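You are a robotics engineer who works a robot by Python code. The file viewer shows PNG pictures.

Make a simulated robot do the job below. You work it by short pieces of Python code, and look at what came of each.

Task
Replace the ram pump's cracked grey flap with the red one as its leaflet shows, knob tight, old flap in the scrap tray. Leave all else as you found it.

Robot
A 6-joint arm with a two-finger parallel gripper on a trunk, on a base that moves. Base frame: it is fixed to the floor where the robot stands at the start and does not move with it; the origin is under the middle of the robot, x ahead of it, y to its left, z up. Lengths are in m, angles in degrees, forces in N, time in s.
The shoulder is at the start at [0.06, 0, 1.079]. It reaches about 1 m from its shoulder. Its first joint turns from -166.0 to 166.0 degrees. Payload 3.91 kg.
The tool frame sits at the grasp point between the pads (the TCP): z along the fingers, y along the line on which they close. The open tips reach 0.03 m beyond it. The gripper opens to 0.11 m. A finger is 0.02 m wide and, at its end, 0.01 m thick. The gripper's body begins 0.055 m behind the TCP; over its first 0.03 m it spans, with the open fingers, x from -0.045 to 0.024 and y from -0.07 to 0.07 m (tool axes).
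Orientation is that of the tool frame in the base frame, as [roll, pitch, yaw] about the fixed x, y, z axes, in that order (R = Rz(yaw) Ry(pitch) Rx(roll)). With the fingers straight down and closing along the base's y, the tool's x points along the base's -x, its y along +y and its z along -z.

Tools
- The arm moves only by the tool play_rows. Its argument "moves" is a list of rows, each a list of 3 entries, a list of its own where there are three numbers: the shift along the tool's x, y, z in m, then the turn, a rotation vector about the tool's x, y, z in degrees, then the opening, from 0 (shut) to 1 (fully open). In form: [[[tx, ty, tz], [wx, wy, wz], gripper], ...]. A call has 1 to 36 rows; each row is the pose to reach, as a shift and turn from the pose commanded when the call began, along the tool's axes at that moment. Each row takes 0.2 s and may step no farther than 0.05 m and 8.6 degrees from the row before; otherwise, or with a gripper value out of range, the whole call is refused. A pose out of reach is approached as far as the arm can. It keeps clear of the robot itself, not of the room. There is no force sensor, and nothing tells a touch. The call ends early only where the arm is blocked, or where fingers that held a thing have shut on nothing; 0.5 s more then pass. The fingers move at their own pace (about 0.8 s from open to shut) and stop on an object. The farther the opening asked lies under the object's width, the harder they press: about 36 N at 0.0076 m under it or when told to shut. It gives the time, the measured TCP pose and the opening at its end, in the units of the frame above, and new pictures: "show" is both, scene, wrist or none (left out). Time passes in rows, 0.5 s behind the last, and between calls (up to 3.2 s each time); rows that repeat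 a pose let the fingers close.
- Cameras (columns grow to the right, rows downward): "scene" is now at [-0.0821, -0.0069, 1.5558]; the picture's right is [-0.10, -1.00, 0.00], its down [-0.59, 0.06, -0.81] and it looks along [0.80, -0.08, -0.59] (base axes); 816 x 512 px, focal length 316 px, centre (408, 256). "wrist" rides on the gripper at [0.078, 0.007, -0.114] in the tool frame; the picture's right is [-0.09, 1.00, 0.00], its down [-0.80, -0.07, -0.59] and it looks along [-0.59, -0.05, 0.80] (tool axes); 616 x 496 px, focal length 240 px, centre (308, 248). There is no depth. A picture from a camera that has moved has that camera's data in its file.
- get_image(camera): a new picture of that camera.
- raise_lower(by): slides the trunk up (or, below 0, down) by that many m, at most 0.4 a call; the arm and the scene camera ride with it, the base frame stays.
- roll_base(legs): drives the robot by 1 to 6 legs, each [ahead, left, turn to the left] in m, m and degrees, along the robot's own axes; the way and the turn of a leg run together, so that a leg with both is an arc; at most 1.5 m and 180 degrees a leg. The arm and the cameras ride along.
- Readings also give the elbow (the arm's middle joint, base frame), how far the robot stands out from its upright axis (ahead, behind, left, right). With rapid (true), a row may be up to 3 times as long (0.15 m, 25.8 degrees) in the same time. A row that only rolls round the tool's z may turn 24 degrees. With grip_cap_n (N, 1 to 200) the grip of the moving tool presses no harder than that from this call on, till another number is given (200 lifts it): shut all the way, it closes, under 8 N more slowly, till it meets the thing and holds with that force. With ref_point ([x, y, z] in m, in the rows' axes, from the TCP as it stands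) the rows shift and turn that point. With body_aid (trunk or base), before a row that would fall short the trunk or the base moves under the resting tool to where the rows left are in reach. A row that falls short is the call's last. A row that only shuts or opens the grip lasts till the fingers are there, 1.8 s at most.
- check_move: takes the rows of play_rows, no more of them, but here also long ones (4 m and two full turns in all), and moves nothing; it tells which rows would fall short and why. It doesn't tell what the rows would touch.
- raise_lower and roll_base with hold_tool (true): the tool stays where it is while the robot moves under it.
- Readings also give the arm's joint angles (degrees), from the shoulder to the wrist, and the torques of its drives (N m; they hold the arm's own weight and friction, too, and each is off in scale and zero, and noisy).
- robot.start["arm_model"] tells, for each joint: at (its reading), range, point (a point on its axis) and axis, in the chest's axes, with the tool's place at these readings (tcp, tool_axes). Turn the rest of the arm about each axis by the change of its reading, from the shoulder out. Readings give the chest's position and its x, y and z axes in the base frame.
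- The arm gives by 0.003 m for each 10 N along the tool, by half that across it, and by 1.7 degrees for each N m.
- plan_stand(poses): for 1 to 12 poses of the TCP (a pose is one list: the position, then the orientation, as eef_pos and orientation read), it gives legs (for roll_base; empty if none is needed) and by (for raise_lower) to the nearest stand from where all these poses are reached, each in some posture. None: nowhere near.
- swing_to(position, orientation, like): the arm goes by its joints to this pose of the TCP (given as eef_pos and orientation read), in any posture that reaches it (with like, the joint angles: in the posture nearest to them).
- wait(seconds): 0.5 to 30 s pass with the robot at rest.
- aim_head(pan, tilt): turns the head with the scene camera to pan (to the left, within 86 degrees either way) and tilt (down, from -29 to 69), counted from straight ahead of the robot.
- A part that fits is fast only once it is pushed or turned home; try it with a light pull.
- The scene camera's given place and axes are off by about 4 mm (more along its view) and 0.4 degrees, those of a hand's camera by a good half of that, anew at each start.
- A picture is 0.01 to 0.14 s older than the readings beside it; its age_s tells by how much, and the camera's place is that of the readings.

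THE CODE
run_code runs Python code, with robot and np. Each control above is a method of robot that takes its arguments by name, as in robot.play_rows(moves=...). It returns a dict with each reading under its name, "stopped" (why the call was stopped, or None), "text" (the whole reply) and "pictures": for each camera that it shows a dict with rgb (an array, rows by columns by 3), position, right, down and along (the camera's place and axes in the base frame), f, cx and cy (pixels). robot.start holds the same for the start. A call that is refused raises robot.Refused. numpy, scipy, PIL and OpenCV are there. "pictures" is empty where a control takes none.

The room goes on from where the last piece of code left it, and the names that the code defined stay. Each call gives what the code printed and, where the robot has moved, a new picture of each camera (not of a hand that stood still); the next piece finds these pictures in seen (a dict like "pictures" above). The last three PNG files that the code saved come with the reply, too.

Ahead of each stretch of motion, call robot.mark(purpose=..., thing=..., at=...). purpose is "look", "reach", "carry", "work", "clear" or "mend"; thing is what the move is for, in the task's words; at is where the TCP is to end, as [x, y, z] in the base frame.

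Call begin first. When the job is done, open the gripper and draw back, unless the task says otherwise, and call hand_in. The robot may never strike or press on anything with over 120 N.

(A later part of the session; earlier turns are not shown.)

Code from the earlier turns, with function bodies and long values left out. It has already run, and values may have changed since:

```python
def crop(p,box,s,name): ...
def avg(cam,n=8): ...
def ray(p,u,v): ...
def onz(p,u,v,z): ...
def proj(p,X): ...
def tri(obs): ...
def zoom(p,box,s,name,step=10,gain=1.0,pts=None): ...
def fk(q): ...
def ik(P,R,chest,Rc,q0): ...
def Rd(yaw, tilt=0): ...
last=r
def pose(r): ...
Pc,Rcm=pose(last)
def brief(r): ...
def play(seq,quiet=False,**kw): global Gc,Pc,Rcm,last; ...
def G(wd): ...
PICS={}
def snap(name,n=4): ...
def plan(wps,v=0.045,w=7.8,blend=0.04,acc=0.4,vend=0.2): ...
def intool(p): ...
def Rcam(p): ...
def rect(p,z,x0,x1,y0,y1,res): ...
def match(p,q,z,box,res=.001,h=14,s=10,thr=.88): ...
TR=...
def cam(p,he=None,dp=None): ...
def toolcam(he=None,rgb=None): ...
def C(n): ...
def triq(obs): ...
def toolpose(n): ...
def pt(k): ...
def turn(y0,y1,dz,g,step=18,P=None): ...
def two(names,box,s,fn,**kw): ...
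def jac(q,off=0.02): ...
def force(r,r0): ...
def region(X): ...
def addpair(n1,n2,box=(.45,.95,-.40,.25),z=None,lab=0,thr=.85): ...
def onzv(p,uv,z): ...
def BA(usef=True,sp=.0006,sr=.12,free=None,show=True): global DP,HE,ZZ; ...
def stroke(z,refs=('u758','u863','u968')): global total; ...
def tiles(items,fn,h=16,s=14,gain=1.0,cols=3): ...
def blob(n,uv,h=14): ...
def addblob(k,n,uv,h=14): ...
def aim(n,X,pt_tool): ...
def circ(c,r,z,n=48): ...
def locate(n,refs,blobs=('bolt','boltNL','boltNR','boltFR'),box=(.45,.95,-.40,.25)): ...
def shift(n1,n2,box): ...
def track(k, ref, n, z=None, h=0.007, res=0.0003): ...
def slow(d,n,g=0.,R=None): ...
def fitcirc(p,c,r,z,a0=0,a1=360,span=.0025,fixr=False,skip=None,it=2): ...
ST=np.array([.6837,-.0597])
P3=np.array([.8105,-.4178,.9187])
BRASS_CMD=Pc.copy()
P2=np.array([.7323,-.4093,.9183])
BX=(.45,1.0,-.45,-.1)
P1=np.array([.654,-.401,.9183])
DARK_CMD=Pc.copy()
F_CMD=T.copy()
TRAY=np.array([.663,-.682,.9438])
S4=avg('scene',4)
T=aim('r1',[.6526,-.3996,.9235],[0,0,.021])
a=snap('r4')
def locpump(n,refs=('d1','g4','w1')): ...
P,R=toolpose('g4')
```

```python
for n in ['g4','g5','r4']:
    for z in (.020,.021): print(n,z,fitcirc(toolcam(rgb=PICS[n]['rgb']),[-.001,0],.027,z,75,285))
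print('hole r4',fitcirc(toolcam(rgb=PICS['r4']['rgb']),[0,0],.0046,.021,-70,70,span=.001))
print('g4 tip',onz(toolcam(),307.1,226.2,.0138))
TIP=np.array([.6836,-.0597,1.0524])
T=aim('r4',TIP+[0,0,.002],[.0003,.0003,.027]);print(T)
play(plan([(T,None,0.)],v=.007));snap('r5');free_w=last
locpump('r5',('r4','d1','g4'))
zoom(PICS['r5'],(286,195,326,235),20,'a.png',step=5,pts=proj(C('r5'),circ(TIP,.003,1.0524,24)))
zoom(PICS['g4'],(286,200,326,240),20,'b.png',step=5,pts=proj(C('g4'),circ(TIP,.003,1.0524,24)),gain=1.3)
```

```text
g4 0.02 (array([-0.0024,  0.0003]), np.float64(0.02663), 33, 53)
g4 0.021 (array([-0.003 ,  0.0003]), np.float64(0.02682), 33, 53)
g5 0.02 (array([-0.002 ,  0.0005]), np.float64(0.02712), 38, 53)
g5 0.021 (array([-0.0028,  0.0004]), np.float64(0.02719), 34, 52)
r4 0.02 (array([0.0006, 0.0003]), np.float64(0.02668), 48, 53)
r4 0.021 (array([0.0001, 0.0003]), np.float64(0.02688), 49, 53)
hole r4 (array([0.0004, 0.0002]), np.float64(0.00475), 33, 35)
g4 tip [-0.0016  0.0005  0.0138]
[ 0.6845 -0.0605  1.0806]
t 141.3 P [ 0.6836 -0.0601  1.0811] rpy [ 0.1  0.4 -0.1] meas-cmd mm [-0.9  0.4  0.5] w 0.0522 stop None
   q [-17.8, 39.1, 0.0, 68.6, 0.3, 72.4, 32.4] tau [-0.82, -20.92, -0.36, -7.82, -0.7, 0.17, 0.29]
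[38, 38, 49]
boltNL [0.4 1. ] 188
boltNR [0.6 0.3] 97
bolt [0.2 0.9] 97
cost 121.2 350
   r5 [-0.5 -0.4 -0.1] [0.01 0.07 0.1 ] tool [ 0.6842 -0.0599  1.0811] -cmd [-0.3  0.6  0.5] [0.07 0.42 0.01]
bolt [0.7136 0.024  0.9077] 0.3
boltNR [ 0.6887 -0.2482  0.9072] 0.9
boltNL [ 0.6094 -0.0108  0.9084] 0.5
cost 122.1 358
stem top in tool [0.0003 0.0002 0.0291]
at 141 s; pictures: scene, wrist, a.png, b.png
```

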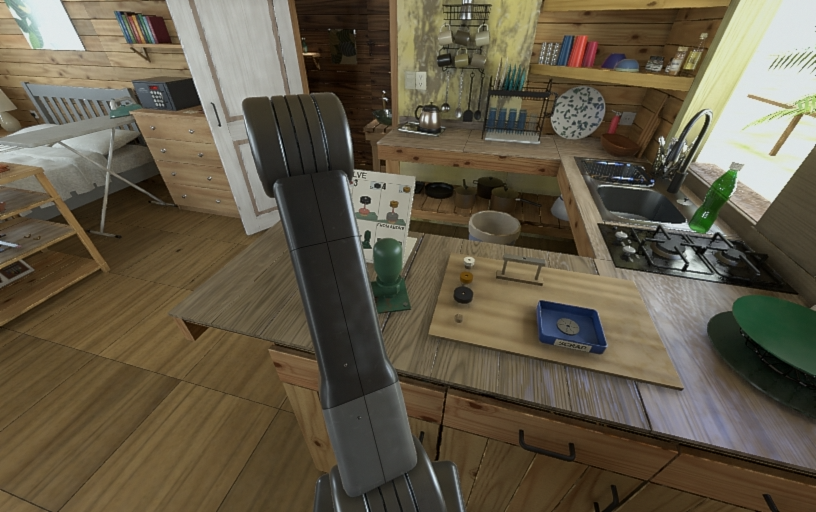

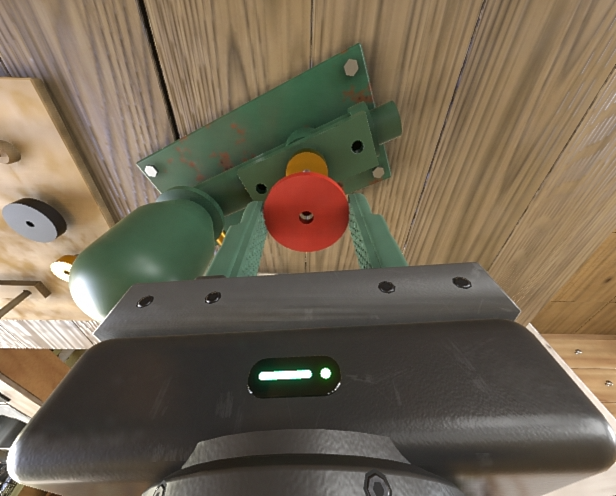

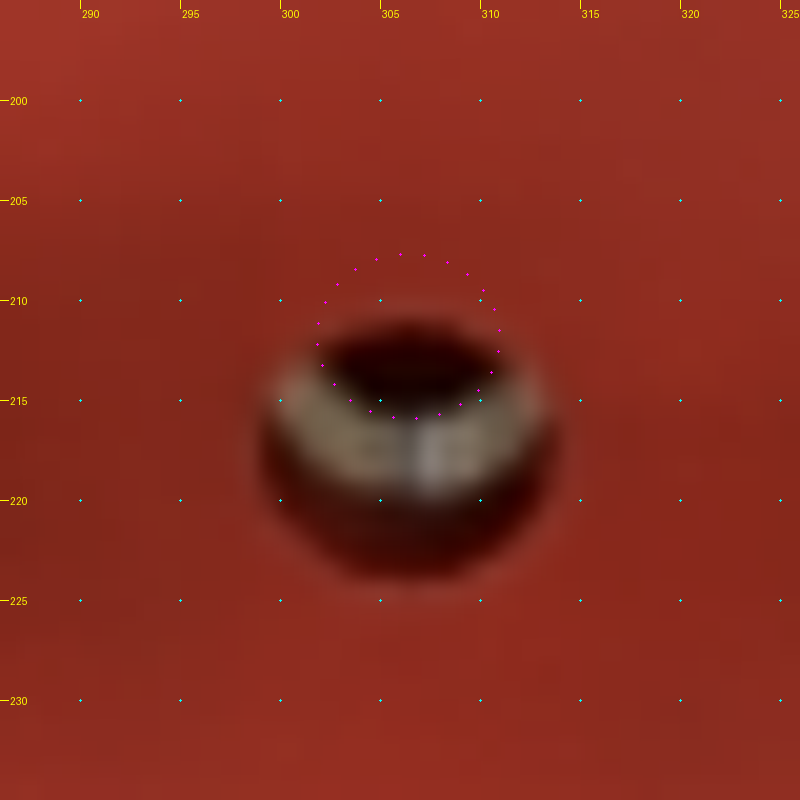

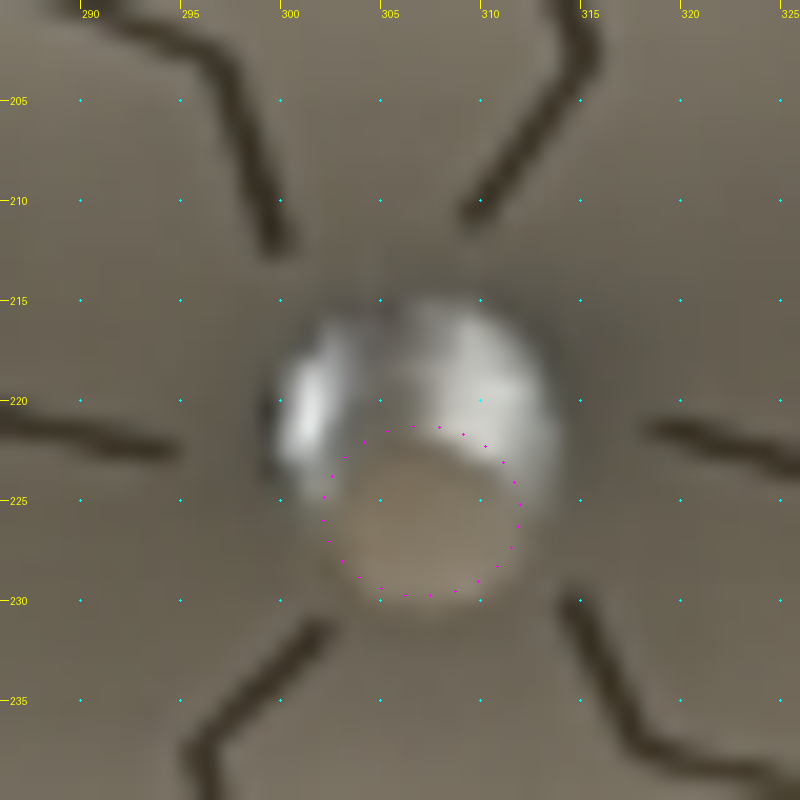

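```python
play(slow([0,0,-.014],5));snap('r6');F=force(last,free_w);print(F)
fc=fitcirc(toolcam(rgb=PICS['r6']['rgb']),[0,0],.027,.021,115,245,fixr=True);print(fc)
if F[0][2]<4 and abs(fc[0][0]-.0002)<.0007 and last['eef_pos'][2]-Pc[2]<.0025:
    play(plan([([Pc[0]-.0002,Pc[1],1.012],None,0.),([Pc[0]-.0002,Pc[1],1.0038],None,0.,.005)],v=.014,blend=0));snap('r7');print(force(last,free_w));locate('r7',['g3','d3'],('boltNL','boltNR'))
    two(['r6','r7'],(248,140,365,275),6,'a.png',gain=1.2)
```

```text
t 142.7 P [ 0.6847 -0.0596  1.0675] rpy [ 0.1  0.4 -0.1] meas-cmd mm [0.2 0.9 0.9] w 0.0522 stop None
   q [-17.8, 40.1, 0.0, 69.5, 0.3, 70.6, 32.3] tau [-0.76, -21.23, -0.54, -8.02, -0.65, 0.23, 0.22]
(array([ 0.3, -0.1, -0.7]), np.float64(-0.07))
(array([0.0002, 0.0003]), 0.027, 32, 33)
t 144.4 P [ 0.683  -0.0598  1.0054] rpy [ 0.1  0.3 -0.1] meas-cmd mm [-1.3  0.7  1.6] w 0.0522 stop None
   q [-17.7, 44.3, 0.0, 73.4, 0.4, 62.5, 32.2] tau [-0.34, -19.56, -0.65, -6.0, -0.7, 0.35, 0.31]
(array([0.4, 1.4, 3.2]), np.float64(0.02))
[44, 41]
boltNL [0.1 1. ] 351
boltNR [ 0.  -0.1] 163
cost 95.5 248
   r7 [ 0.1 -0.2  0.9] [-0.02  0.11  0.05] tool [ 0.6848 -0.0606  1.0051] -cmd [ 0.5 -0.   1.3] [ 0.07  0.37 -0.06]
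boltNR [ 0.6887 -0.2482  0.9073] 0.8
boltNL [ 0.6095 -0.0108  0.9084] 0.5
at 144 s; pictures: scene, wrist, a.png
```

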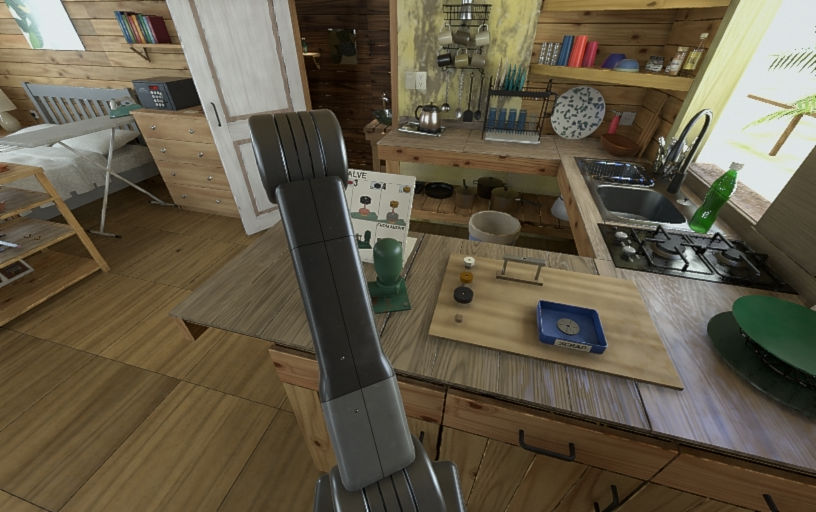

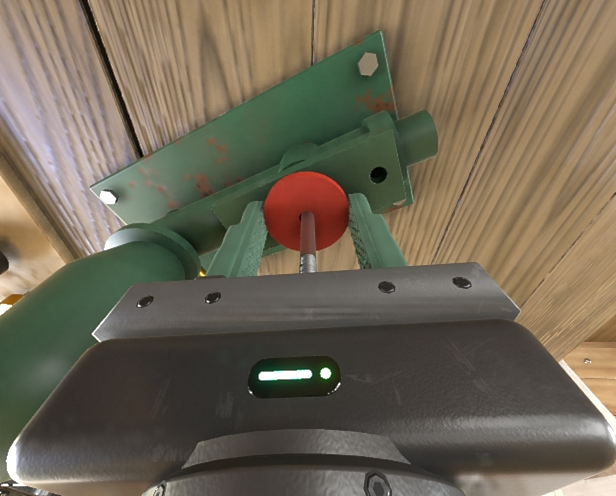

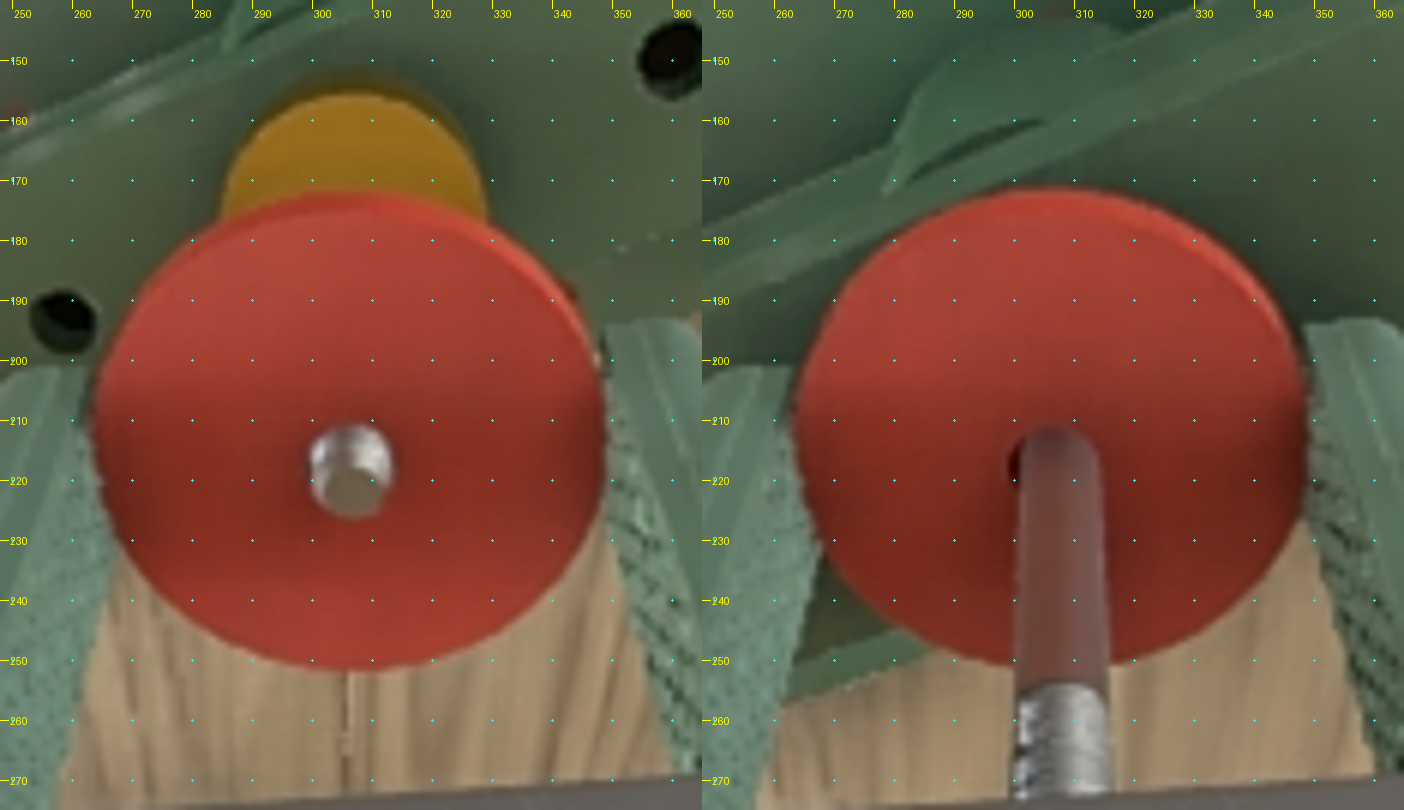

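```python
robot.mark(purpose='clear',thing='red flap',at=[.684,-.06,1.11])
play([(Pc.copy(),Rcm.copy(),G(.07))],quiet=True);snap('r8')
robot.mark(purpose='reach',thing='dark weight',at=DARK_CMD.tolist())
play(plan([([Pc[0],Pc[1],1.165],None,None,.035),([.722,-.32,1.16],None,None),([.7325,-.4088,1.09],None,None),([.7325,-.4088,.99],None,None,.025)],blend=.04),grip_cap_n=200);a=snap('d8')
locate('d8',['d5','w5'],('boltNR','boltFR'),box=BX)
fc=fitcirc(C('d8'),P2,.028,.9338,-100,100);print(fc)
two(['r8','d8'],(248,140,365,275),6,'a.png',gain=1.2)
```

```text
t 149.4 P [ 0.733  -0.4097  0.9882] rpy [ 0.   0.3 -0.1] meas-cmd mm [ 0.5 -0.9 -1.8] w 0.0696 stop None
   q [18.4, 45.8, 0.0, 73.6, 0.1, 60.9, -3.8] tau [-0.84, -21.81, -0.79, -7.3, -0.64, 0.31, 0.28]
[10, 8]
boltNR [-0.2  2.4] 325
cost 53.8 78
   d8 [-0.8 -1.   0.9] [-0.06  0.04  0.11] tool [ 0.7346 -0.4098  0.9895] -cmd [ 2.1 -1.  -0.5] [0.04 0.43 0.13]
boltNR [ 0.6887 -0.2482  0.9072] 0.9
(array([ 0.7328, -0.4098]), np.float64(0.02802), 50, 50)
at 149 s; pictures: scene, wrist, a.png
```

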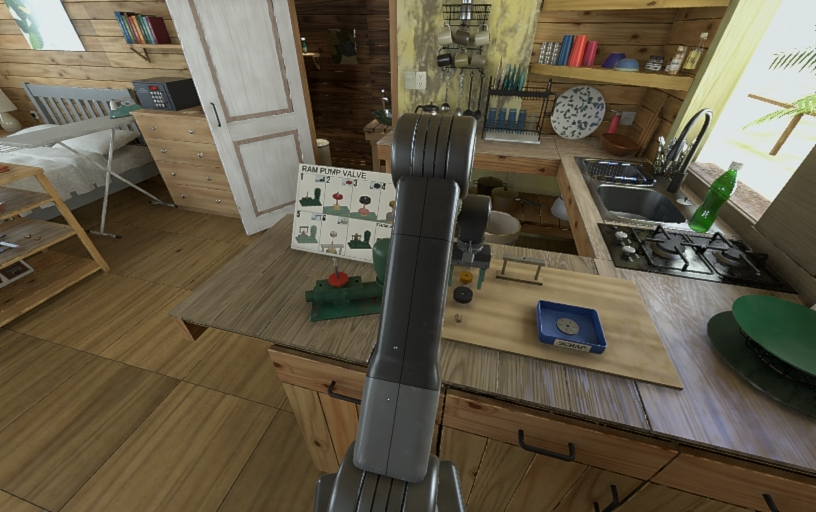

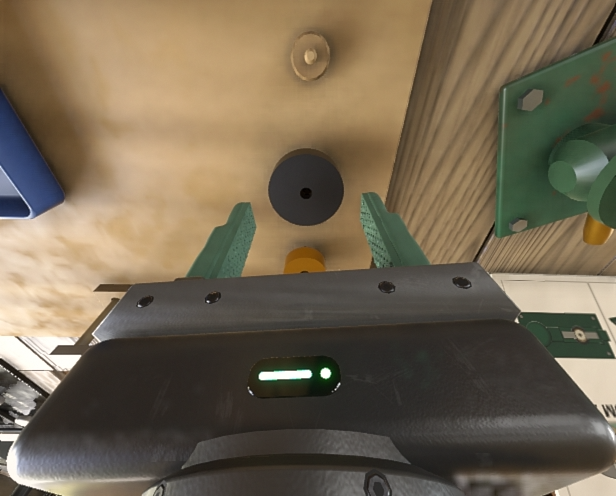

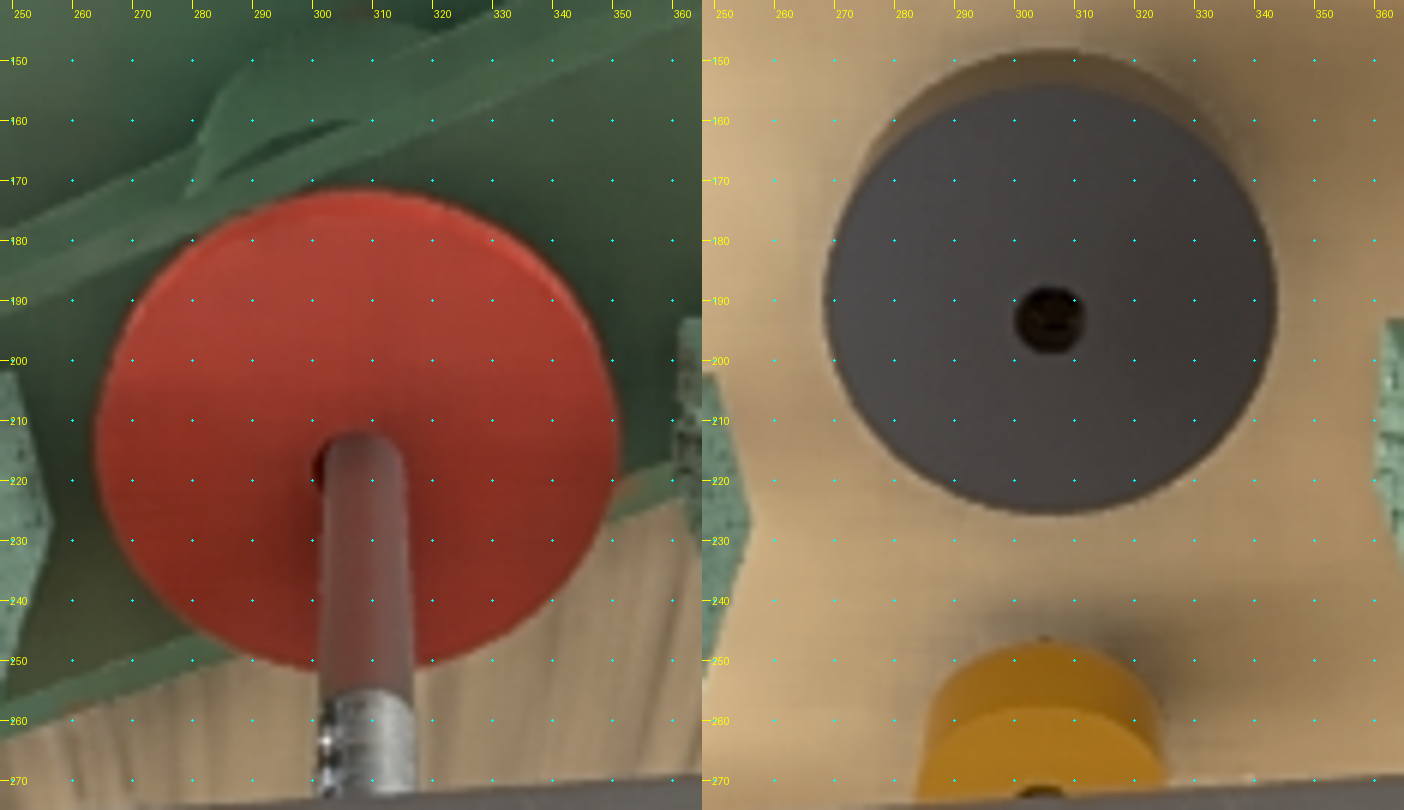

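```python
T=aim('d8',[*fc[0],.9338],[0,0.0002,.0185]);print(T)
play(plan([(T,None,None)],v=.02));snap('d9')
play([(T,Rcm.copy(),0.)]);snap('d10')
robot.mark(purpose='carry',thing='dark weight',at=[.6835,-.0595,1.018])
play(plan([(T+[0,0,.02],None,0.,.012),(T+[0,0,.10],None,0.),([.722,-.32,1.168],None,0.),([.6838,-.0599,1.168],None,0.),([.6838,-.0599,1.102],None,0.,.02)],blend=.04));a=snap('d11')
locpump('d11',('r4','d1','w1'))
for n in ['d4','d5','d10','d11']: print(n,fitcirc(toolcam(rgb=PICS[n]['rgb']),[0,0],.028,.019,110,250,fixr=True),fitcirc(toolcam(rgb=PICS[n]['rgb']),[0,0],.028,.019,80,280),fitcirc(toolcam(rgb=PICS[n]['rgb']),[0,0],.028,.035,-60,60,fixr=True))
P,R=toolpose('d4');print('d4 stem',R.T@(np.r_[TIP[:2],1.04]-P))
two(['d5','d10','d11'],(248,140,365,275),4,'a.png',gain=1.4)
```

```text
[ 0.7308 -0.4091  0.9528]
t 151.0 P [ 0.7304 -0.4096  0.9524] rpy [ 0.   0.3 -0.1] meas-cmd mm [-0.4 -0.5 -0.4] w 0.0696 stop None
   q [18.5, 48.7, 0.0, 75.3, 0.1, 56.2, -3.9] tau [-1.36, -22.97, -0.28, -6.2, -0.58, 0.23, 0.28]
t 152.2 P [ 0.7302 -0.4072  0.9519] rpy [ 0.3  0.1 -0.1] meas-cmd mm [-0.6  1.9 -0.9] w 0.0529 stop None
   q [18.5, 48.6, 0.0, 75.5, 0.4, 55.9, -4.1] tau [-0.6, -23.24, -0.38, -6.46, -0.71, 0.18, 0.25]
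t 156.7 P [ 0.6835 -0.0619  1.1028] rpy [ 0.2  0.  -0.1] meas-cmd mm [-0.3 -2.   0.8] w 0.0529 stop None
   q [-17.8, 37.7, 0.0, 67.2, 0.2, 74.8, 32.4] tau [-1.08, -22.23, -0.56, -9.14, -0.87, 0.26, 0.26]
[43, 27, 40]
boltNL [ 0.2 -0.8] 166
boltNR [-0.6 -0.8] 89
bolt [ 0.2 -0.1] 88
cost 126.9 332
   d11 [ 0.6 -0.3 -1.1] [ 0.02 -0.02  0.19] tool [ 0.6844 -0.0606  1.1023] -cmd [ 0.6 -0.7  0.3] [0.16 0.03 0.05]
bolt [0.7136 0.0241 0.9077] 0.3
boltNR [ 0.6887 -0.2482  0.9072] 0.9
boltNL [ 0.6095 -0.0108  0.9084] 0.5
cost 128.1 350
stem top in tool [0.0007 0.0008 0.0503]
d4 (array([0.0007, 0.0002]), 0.028, 35, 35) (array([0.0002, 0.0002]), np.float64(0.02751), 38, 50) (array([0.0004, 0.0002]), 0.028, 27, 30)
d5 (array([0.0007, 0.0002]), 0.028, 34, 35) (array([0.    , 0.0002]), np.float64(0.02747), 37, 50) (array([0.0003, 0.0003]), 0.028, 30, 30)
d10 (array([-0.0018,  0.0001]), 0.028, 33, 35) (array([-0.0021,  0.0001]), np.float64(0.02769), 36, 50) (array([-0.0011,  0.0002]), 0.028, 29, 30)
d11 (array([-0.0017,  0.0001]), 0.028, 35, 35) (array([-0.0021,  0.0001]), np.float64(0.02775), 38, 50) (array([-0.0012,  0.0001]), 0.028, 28, 30)
d4 stem [-0.0001  0.0004  0.0276]
at 157 s; pictures: scene, wrist, a.png
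```

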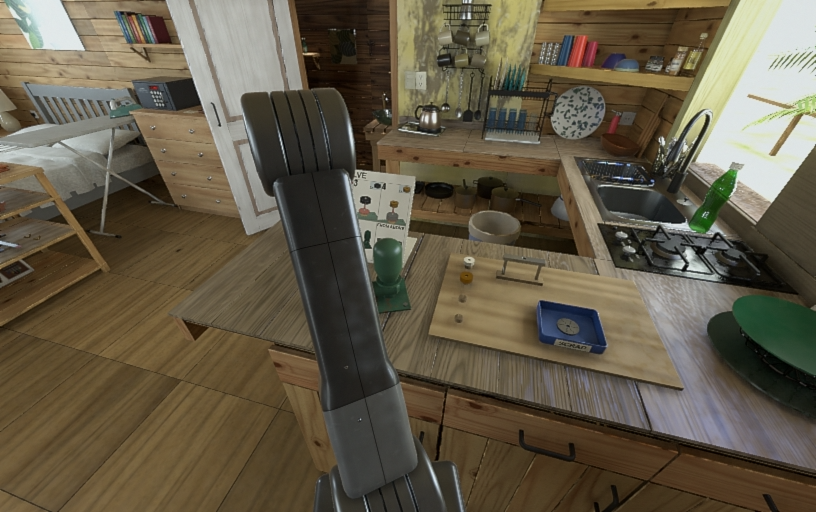

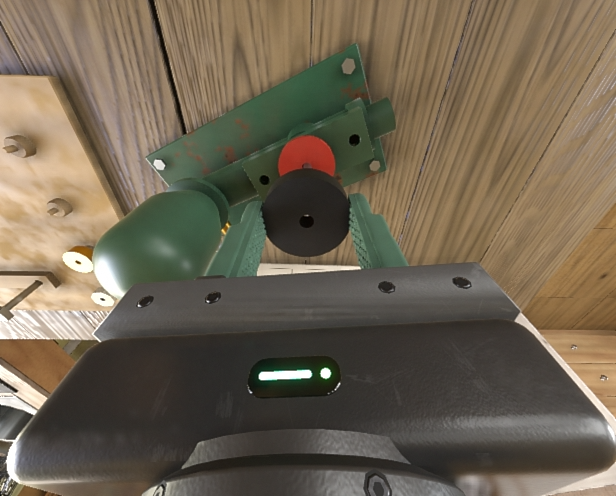

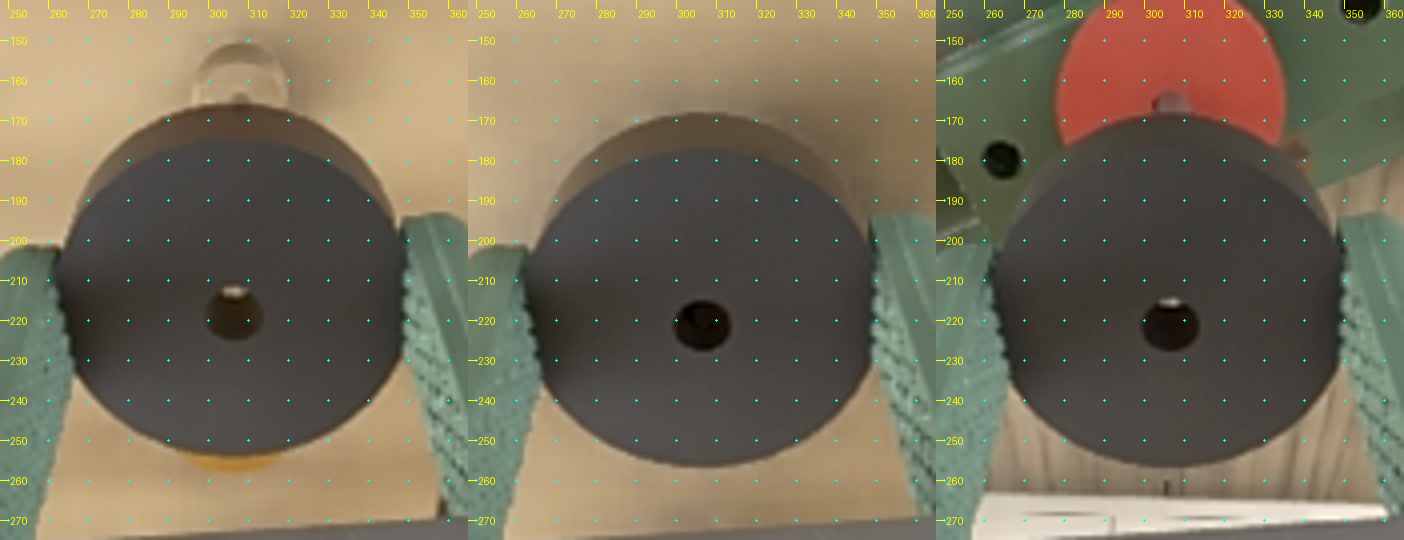

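```python
def thread_on(n0,tag,hole,zseat,ref):
    T=aim(n0,TIP+[0,0,.002],hole);play(plan([(T,None,0.)],v=.007));snap(tag+'a');f0=last
    locpump(tag+'a',(n0,'d1','r5'));e=aim(tag+'a',TIP,hole)-Pc;print('left',e)
    if np.linalg.norm(e[:2])>.0011: return False
    P=Pc+[e[0],e[1],0]
    play([(P+[0,0,-z],Rcm.copy(),0.) for z in (.0008,.003,.0065,.0105,.013)]);snap(tag+'b');F=force(last,f0);print(F)
    if F[0][2]>4 or toolpose(tag+'b')[0][2]-Pc[2]>.003: return False
    play(plan([([Pc[0]-.0003,Pc[1]+.0003,zseat+.008],None,0.),([Pc[0]-.0003,Pc[1]+.0003,zseat],None,0.,.005)],v=.014,blend=0));snap(tag+'c');print(force(last,f0));locate(tag+'c',ref,('boltNL','boltNR'))
    two([tag+'a',tag+'b',tag+'c'],(248,140,365,275),4,'a.png',gain=1.4);return True
print(thread_on('d11','d12',[-.0012,.0001,.0343],1.0168,['d3','w3']))
```

```text
t 157.9 P [ 0.6822 -0.0596  1.0899] rpy [ 0.2  0.  -0.1] meas-cmd mm [ 0.4 -0.4  1.5] w 0.0529 stop None
   q [-18.0, 38.3, 0.0, 68.6, 0.2, 72.9, 32.6] tau [-1.26, -21.28, -0.52, -9.13, -0.81, 0.18, 0.27]
[53, 39, 46]
boltNL [0.7 1.1] 180
boltNR [1.  0.3] 94
bolt [0.3 0.9] 93
cost 124.3 394
   d12a [-0.5 -0.6  0.1] [-0.05  0.05  0.13] tool [ 0.6826 -0.0597  1.089 ] -cmd [ 0.8 -0.5  0.5] [0.16 0.08 0.02]
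bolt [0.7136 0.024  0.9077] 0.3
boltNR [ 0.6887 -0.2482  0.9072] 0.9
boltNL [ 0.6095 -0.0108  0.9084] 0.5
cost 125.9 416
stem top in tool [-0.0012 -0.0001  0.037 ]
left [-0.0001 -0.0002 -0.0023]
t 159.2 P [ 0.6827 -0.0602  1.0767] rpy [ 0.2  0.  -0.1] meas-cmd mm [ 1.  -0.8  1.3] w 0.0529 stop None
   q [-17.8, 39.1, 0.0, 69.6, 0.2, 71.1, 32.4] tau [-0.47, -22.26, -0.46, -8.45, -0.85, 0.36, 0.2]
(array([ 0.8,  1. , -0.5]), np.float64(-0.07))
t 161.0 P [ 0.6817 -0.0603  1.018 ] rpy [ 0.2 -0.1 -0.1] meas-cmd mm [ 0.3 -1.2  1.2] w 0.0529 stop None
   q [-18.0, 42.9, 0.0, 73.4, 0.1, 63.4, 32.7] tau [-2.01, -21.8, -0.48, -6.55, -0.03, 0.94, 0.17]
(array([ 4.9, -0.2,  0.6]), np.float64(-0.1))
[49, 40]
boltNL [-1.   1.4] 311
boltNR [-0.9  1.1] 156
cost 113.0 270
   d12c [-0.   0.4  0.2] [-0.    0.1   0.03] tool [ 0.6829 -0.06    1.0182] -cmd [ 1.5 -0.9  1.4] [ 0.1  -0.14 -0.06]
boltNR [ 0.6887 -0.2482  0.9073] 0.9
boltNL [ 0.6095 -0.0108  0.9084] 0.5
True
at 161 s; pictures: scene, wrist, a.png
```

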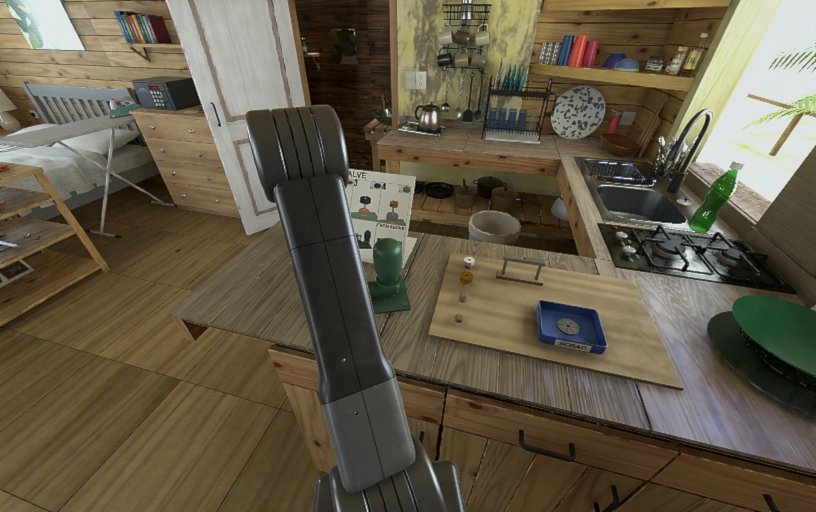

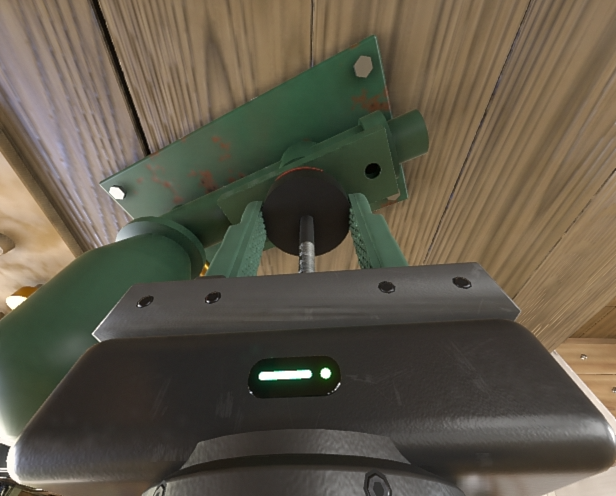

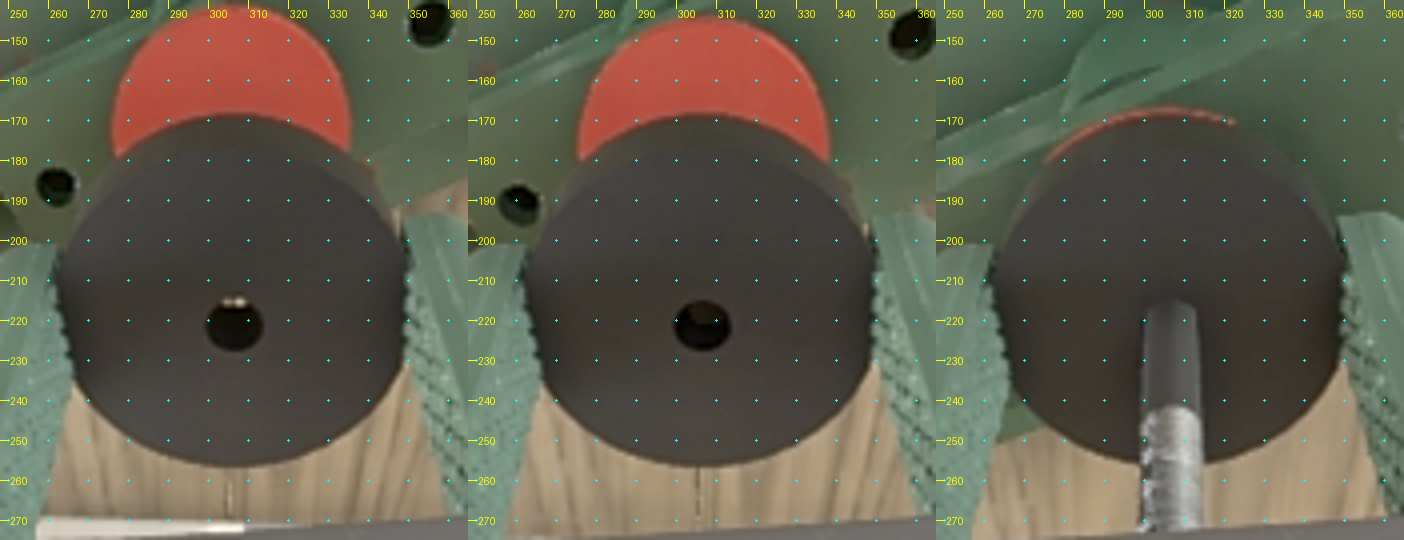

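```python
robot.mark(purpose='clear',thing='dark weight',at=[.682,-.06,1.11])
play([(Pc.copy(),Rcm.copy(),G(.07))],quiet=True);snap('d13')
robot.mark(purpose='reach',thing='brass weight',at=BRASS_CMD.tolist())
play(plan([([Pc[0],Pc[1],1.165],None,None,.035),([.775,-.31,1.16],None,G(.06)),([.8105,-.4172,1.09],None,G(.054)),([.8105,-.4172,.99],None,None,.025)],blend=.04));a=snap('w9')
locate('w9',['w5','w6'],('boltFR',),box=BX)
fc=fitcirc(C('w9'),P3,.0201,.9336,-100,100);print(fc)
T=aim('w9',[*fc[0],.9336],[0,0.0002,.0175]);print(T,BRASS_CMD)
two(['d13','w9'],(248,140,365,275),6,'a.png',gain=1.2)
```

```text
t 166.7 P [ 0.8083 -0.4188  0.9904] rpy [0.1 0.1 0. ] meas-cmd mm [-2.2 -1.6  0.4] w 0.0538 stop None
   q [18.8, 54.3, 0.0, 56.6, 0.0, 69.1, -4.2] tau [-1.43, -25.94, -0.42, -7.68, -0.69, 0.18, 0.31]
[20, 17]
boltFR [-0.1  0.2] 256
cost 32.5 98
   w9 [ 0.3 -0.2  0.2] [ 0.02 -0.08  0.13] tool [ 0.81   -0.4188  0.9889] -cmd [-0.5 -1.6 -1.1] [-0.02  0.06  0.13]
boltFR [ 0.7927 -0.2134  0.9069] 0.4
(array([ 0.8118, -0.4177]), np.float64(0.01989), 48, 50)
[ 0.8123 -0.4163  0.9522] [ 0.8106 -0.4173  0.9514]
at 167 s; pictures: scene, wrist, a.png
```

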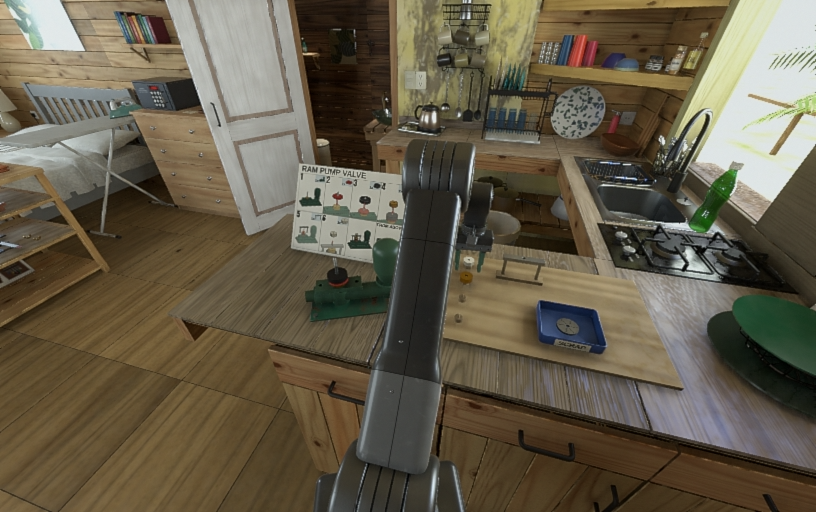

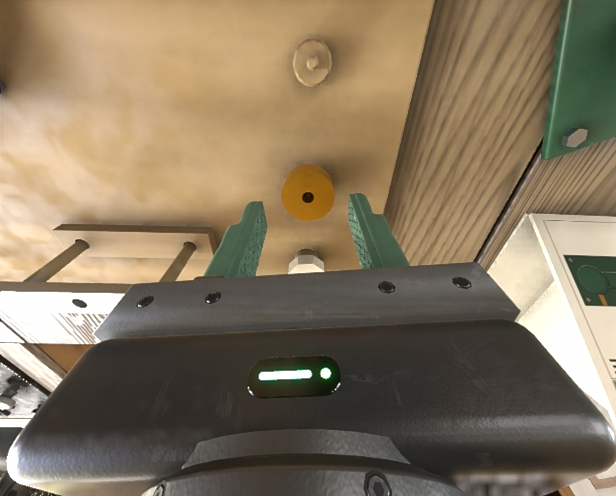

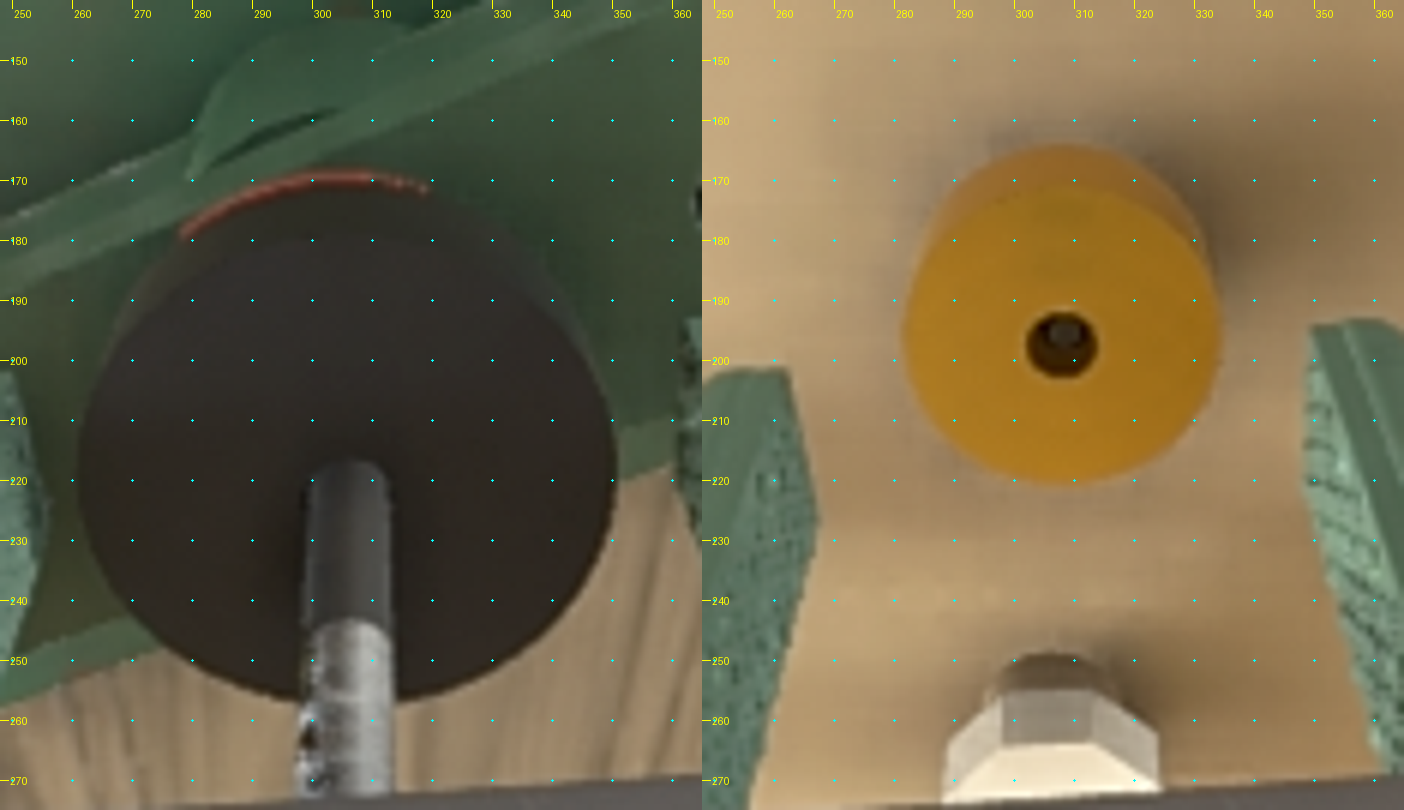

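```python
T=np.array([.8115,-.417,.9517])
play(plan([(T,None,None)],v=.02));snap('w10')
play([(T,Rcm.copy(),0.)]);snap('w11')
robot.mark(purpose='carry',thing='brass weight',at=[.6835,-.0595,1.033])
play(plan([(T+[0,0,.02],None,0.,.012),(T+[0,0,.10],None,0.),([.775,-.31,1.168],None,0.),([.6828,-.0593,1.168],None,0.),([.6828,-.0593,1.102],None,0.,.02)],blend=.04));a=snap('w12')
locpump('w12',('d11','d1','w1'))
for n in ['w4','w5','w11','w12']:
    tc=toolcam(rgb=PICS[n]['rgb']);print(n,fitcirc(tc,[0,0],.02,.0173,120,240,fixr=True),fitcirc(tc,[0,0],.02,.0173,skip=lambda t:60<t%180<120),fitcirc(tc,[0,0],.02,.0333,-60,60,fixr=True))
P,R=toolpose('w4');print('w4 stem',R.T@(np.r_[TIP[:2],1.04]-P))
two(['w5','w11','w12'],(248,140,365,275),4,'a.png',gain=1.3)
```

```text
t 167.8 P [ 0.8119 -0.417   0.9502] rpy [0.1 0.2 0. ] meas-cmd mm [ 0.4  0.  -1.5] w 0.0538 stop None
   q [18.7, 57.3, 0.0, 57.6, 0.0, 65.2, -4.1] tau [-1.13, -27.06, -0.5, -7.56, -0.64, 0.14, 0.26]
t 169.0 P [ 0.8119 -0.417   0.9507] rpy [ 0.1  0.3 -0. ] meas-cmd mm [ 0.4  0.  -1. ] w 0.0378 stop None
   q [18.7, 57.3, 0.0, 57.4, 0.1, 65.5, -4.2] tau [-1.37, -26.21, -0.34, -7.03, -0.64, 0.17, 0.26]
t 173.6 P [ 0.6814 -0.0613  1.1008] rpy [-0.   0.3 -0. ] meas-cmd mm [-1.4 -2.  -1.2] w 0.0378 stop None
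   q [-17.8, 37.7, 0.0, 67.4, 0.2, 75.0, 32.3] tau [-0.7, -21.83, -0.65, -8.48, -0.78, 0.23, 0.22]
[44, 31, 33]
boltNL [-0.1  2.7] 164
boltNR [0.3 1.7] 87
bolt [-0.1  2.1] 87
cost 133.6 344
   w12 [-1.2  0.1 -0.9] [0.02 0.17 0.06] tool [ 0.6831 -0.0614  1.1016] -cmd [ 0.3 -2.1 -0.4] [-0.02  0.35  0.14]
bolt [0.7136 0.024  0.9077] 0.3
boltNR [ 0.6887 -0.2482  0.9073] 0.9
boltNL [ 0.6095 -0.0108  0.9084] 0.5
cost 135.3 370
stem top in tool [-0.0009  0.0017  0.0495]
w4 (array([-0.001 ,  0.0002]), 0.02, 29, 30) (array([-0.0009,  0.0002]), np.float64(0.02008), 59, 62) (array([-0.0007,  0.0002]), 0.02, 30, 30)
w5 (array([-0.001 ,  0.0003]), 0.02, 27, 30) (array([-0.001 ,  0.0002]), np.float64(0.02009), 56, 62) (array([-0.001 ,  0.0002]), 0.02, 30, 30)
w11 (array([0.0001, 0.0003]), 0.02, 30, 30) (array([0.0001, 0.0003]), np.float64(0.02), 60, 62) (array([-0.0001,  0.0004]), 0.02, 29, 30)
w12 (array([0.0001, 0.0002]), 0.02, 30, 30) (array([0.0001, 0.0003]), np.float64(0.01995), 59, 62) (array([0.0001, 0.0003]), 0.02, 29, 30)
w4 stem [ 0.0002 -0.0006  0.026 ]
at 174 s; pictures: scene, wrist, a.png
```

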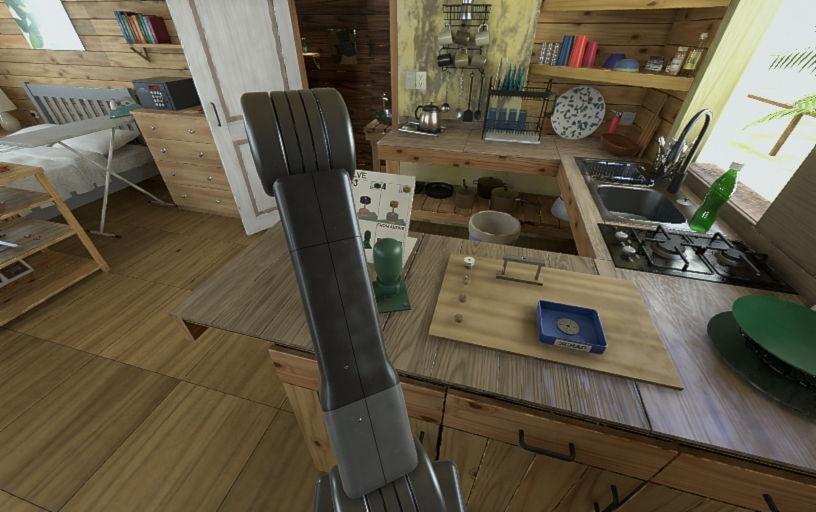

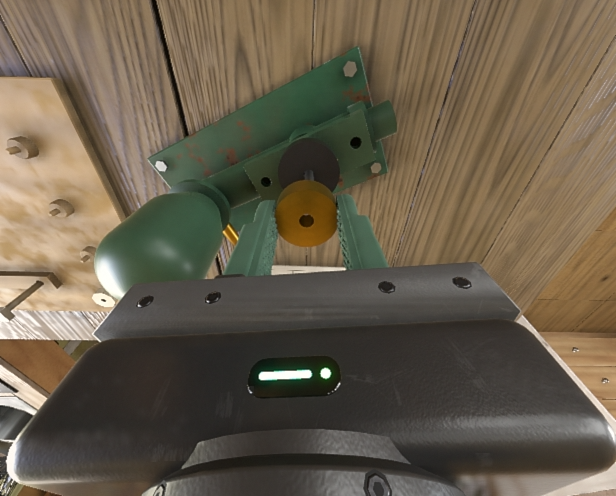

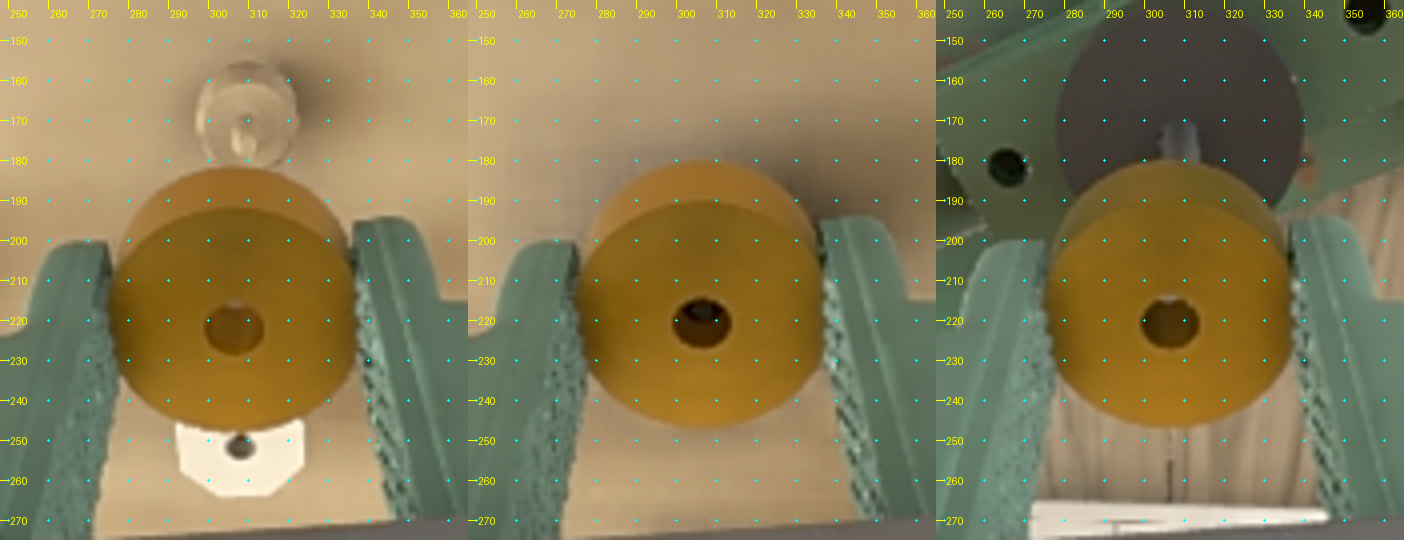

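```python
def thread_on(n0,tag,hole,zseat,ref,bias=(0,0,0)):
    T=aim(n0,TIP+[0,0,.002],hole)+bias;play(plan([(T,None,0.)],v=.007));snap(tag+'a');f0=last
    locpump(tag+'a',(n0,'d1','r5'));e=aim(tag+'a',TIP,hole)-Pc;print('left',e)
    if np.linalg.norm(e[:2])>.0011: return False
    P=Pc+[e[0],e[1],0]
    play([(P+[0,0,-z],Rcm.copy(),0.) for z in (.0008,.003,.0065,.0105,.013)]);snap(tag+'b');F=force(last,f0);print(F)
    if F[0][2]>4 or toolpose(tag+'b')[0][2]-Pc[2]>.003: return False
    play(plan([([Pc[0],Pc[1],zseat+.008],None,0.),([Pc[0],Pc[1],zseat],None,0.,.005)],v=.014,blend=0));snap(tag+'c');print(force(last,f0));locate(tag+'c',ref,('boltNL','boltNR'))
    two([tag+'a',tag+'b',tag+'c'],(248,140,365,275),4,'a.png',gain=1.4);return True
print(thread_on('w12','w13',[.0002,.0003,.0336],1.0325,['w2','w3'],np.array([0,-.0006,0])))
```

```text
t 175.0 P [ 0.6831 -0.0593  1.0888] rpy [-0.   0.3 -0. ] meas-cmd mm [-0.6 -0.8  0.4] w 0.0378 stop None
   q [-17.9, 38.7, 0.0, 68.1, 0.2, 73.4, 32.4] tau [-1.0, -21.87, -0.55, -8.87, -0.77, 0.29, 0.23]
[49, 40, 39]
boltNL [ 0.9 -0.7] 181
boltNR [-0.2 -0.7] 93
bolt [ 0.6 -0.1] 92
cost 161.9 390
   w13a [ 0.  -0.5 -1. ] [-0.03 -0.07  0.18] tool [ 0.6838 -0.0595  1.0884] -cmd [ 0.1 -1.  -0. ] [-0.01  0.25  0.16]
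bolt [0.7136 0.0241 0.9077] 0.3
boltNR [ 0.6887 -0.2481  0.9073] 0.9
boltNL [ 0.6095 -0.0108  0.9084] 0.6
cost 164.5 420
stem top in tool [ 0.0001 -0.0001  0.0364]
left [ 0.     -0.0004 -0.0024]
t 176.4 P [ 0.683  -0.0608  1.0738] rpy [-0.   0.3 -0. ] meas-cmd mm [-0.7 -1.9 -1.6] w 0.0378 stop None
   q [-17.9, 39.3, 0.0, 69.3, 0.2, 71.5, 32.4] tau [-0.44, -21.31, -0.44, -8.31, -0.69, 0.19, 0.22]
(array([-0.4,  0.1,  1.6]), np.float64(-0.01))
t 177.9 P [ 0.6828 -0.0592  1.0305] rpy [-0.1  0.5 -0.1] meas-cmd mm [-0.9 -0.3 -2. ] w 0.0377 stop None
   q [-17.9, 42.4, 0.0, 71.7, 0.2, 66.3, 32.4] tau [-1.77, -21.87, -0.3, -8.98, -0.66, -0.26, 0.27]
(array([-1.5, -1.7,  1.2]), np.float64(0.04))
[40, 55]
boltNL [-0.8  1.7] 274
boltNR [ 0.3 -0.2] 125
cost 115.4 294
   w13c [-0.6  0.6  1.2] [-0.05  0.04  0.16] tool [ 0.6846 -0.0595  1.0316] -cmd [ 0.8 -0.5 -0.9] [-0.17  0.52  0.09]
boltNR [ 0.6887 -0.2481  0.9073] 0.9
boltNL [ 0.6095 -0.0108  0.9084] 0.6
True
at 178 s; pictures: scene, wrist, a.png
```

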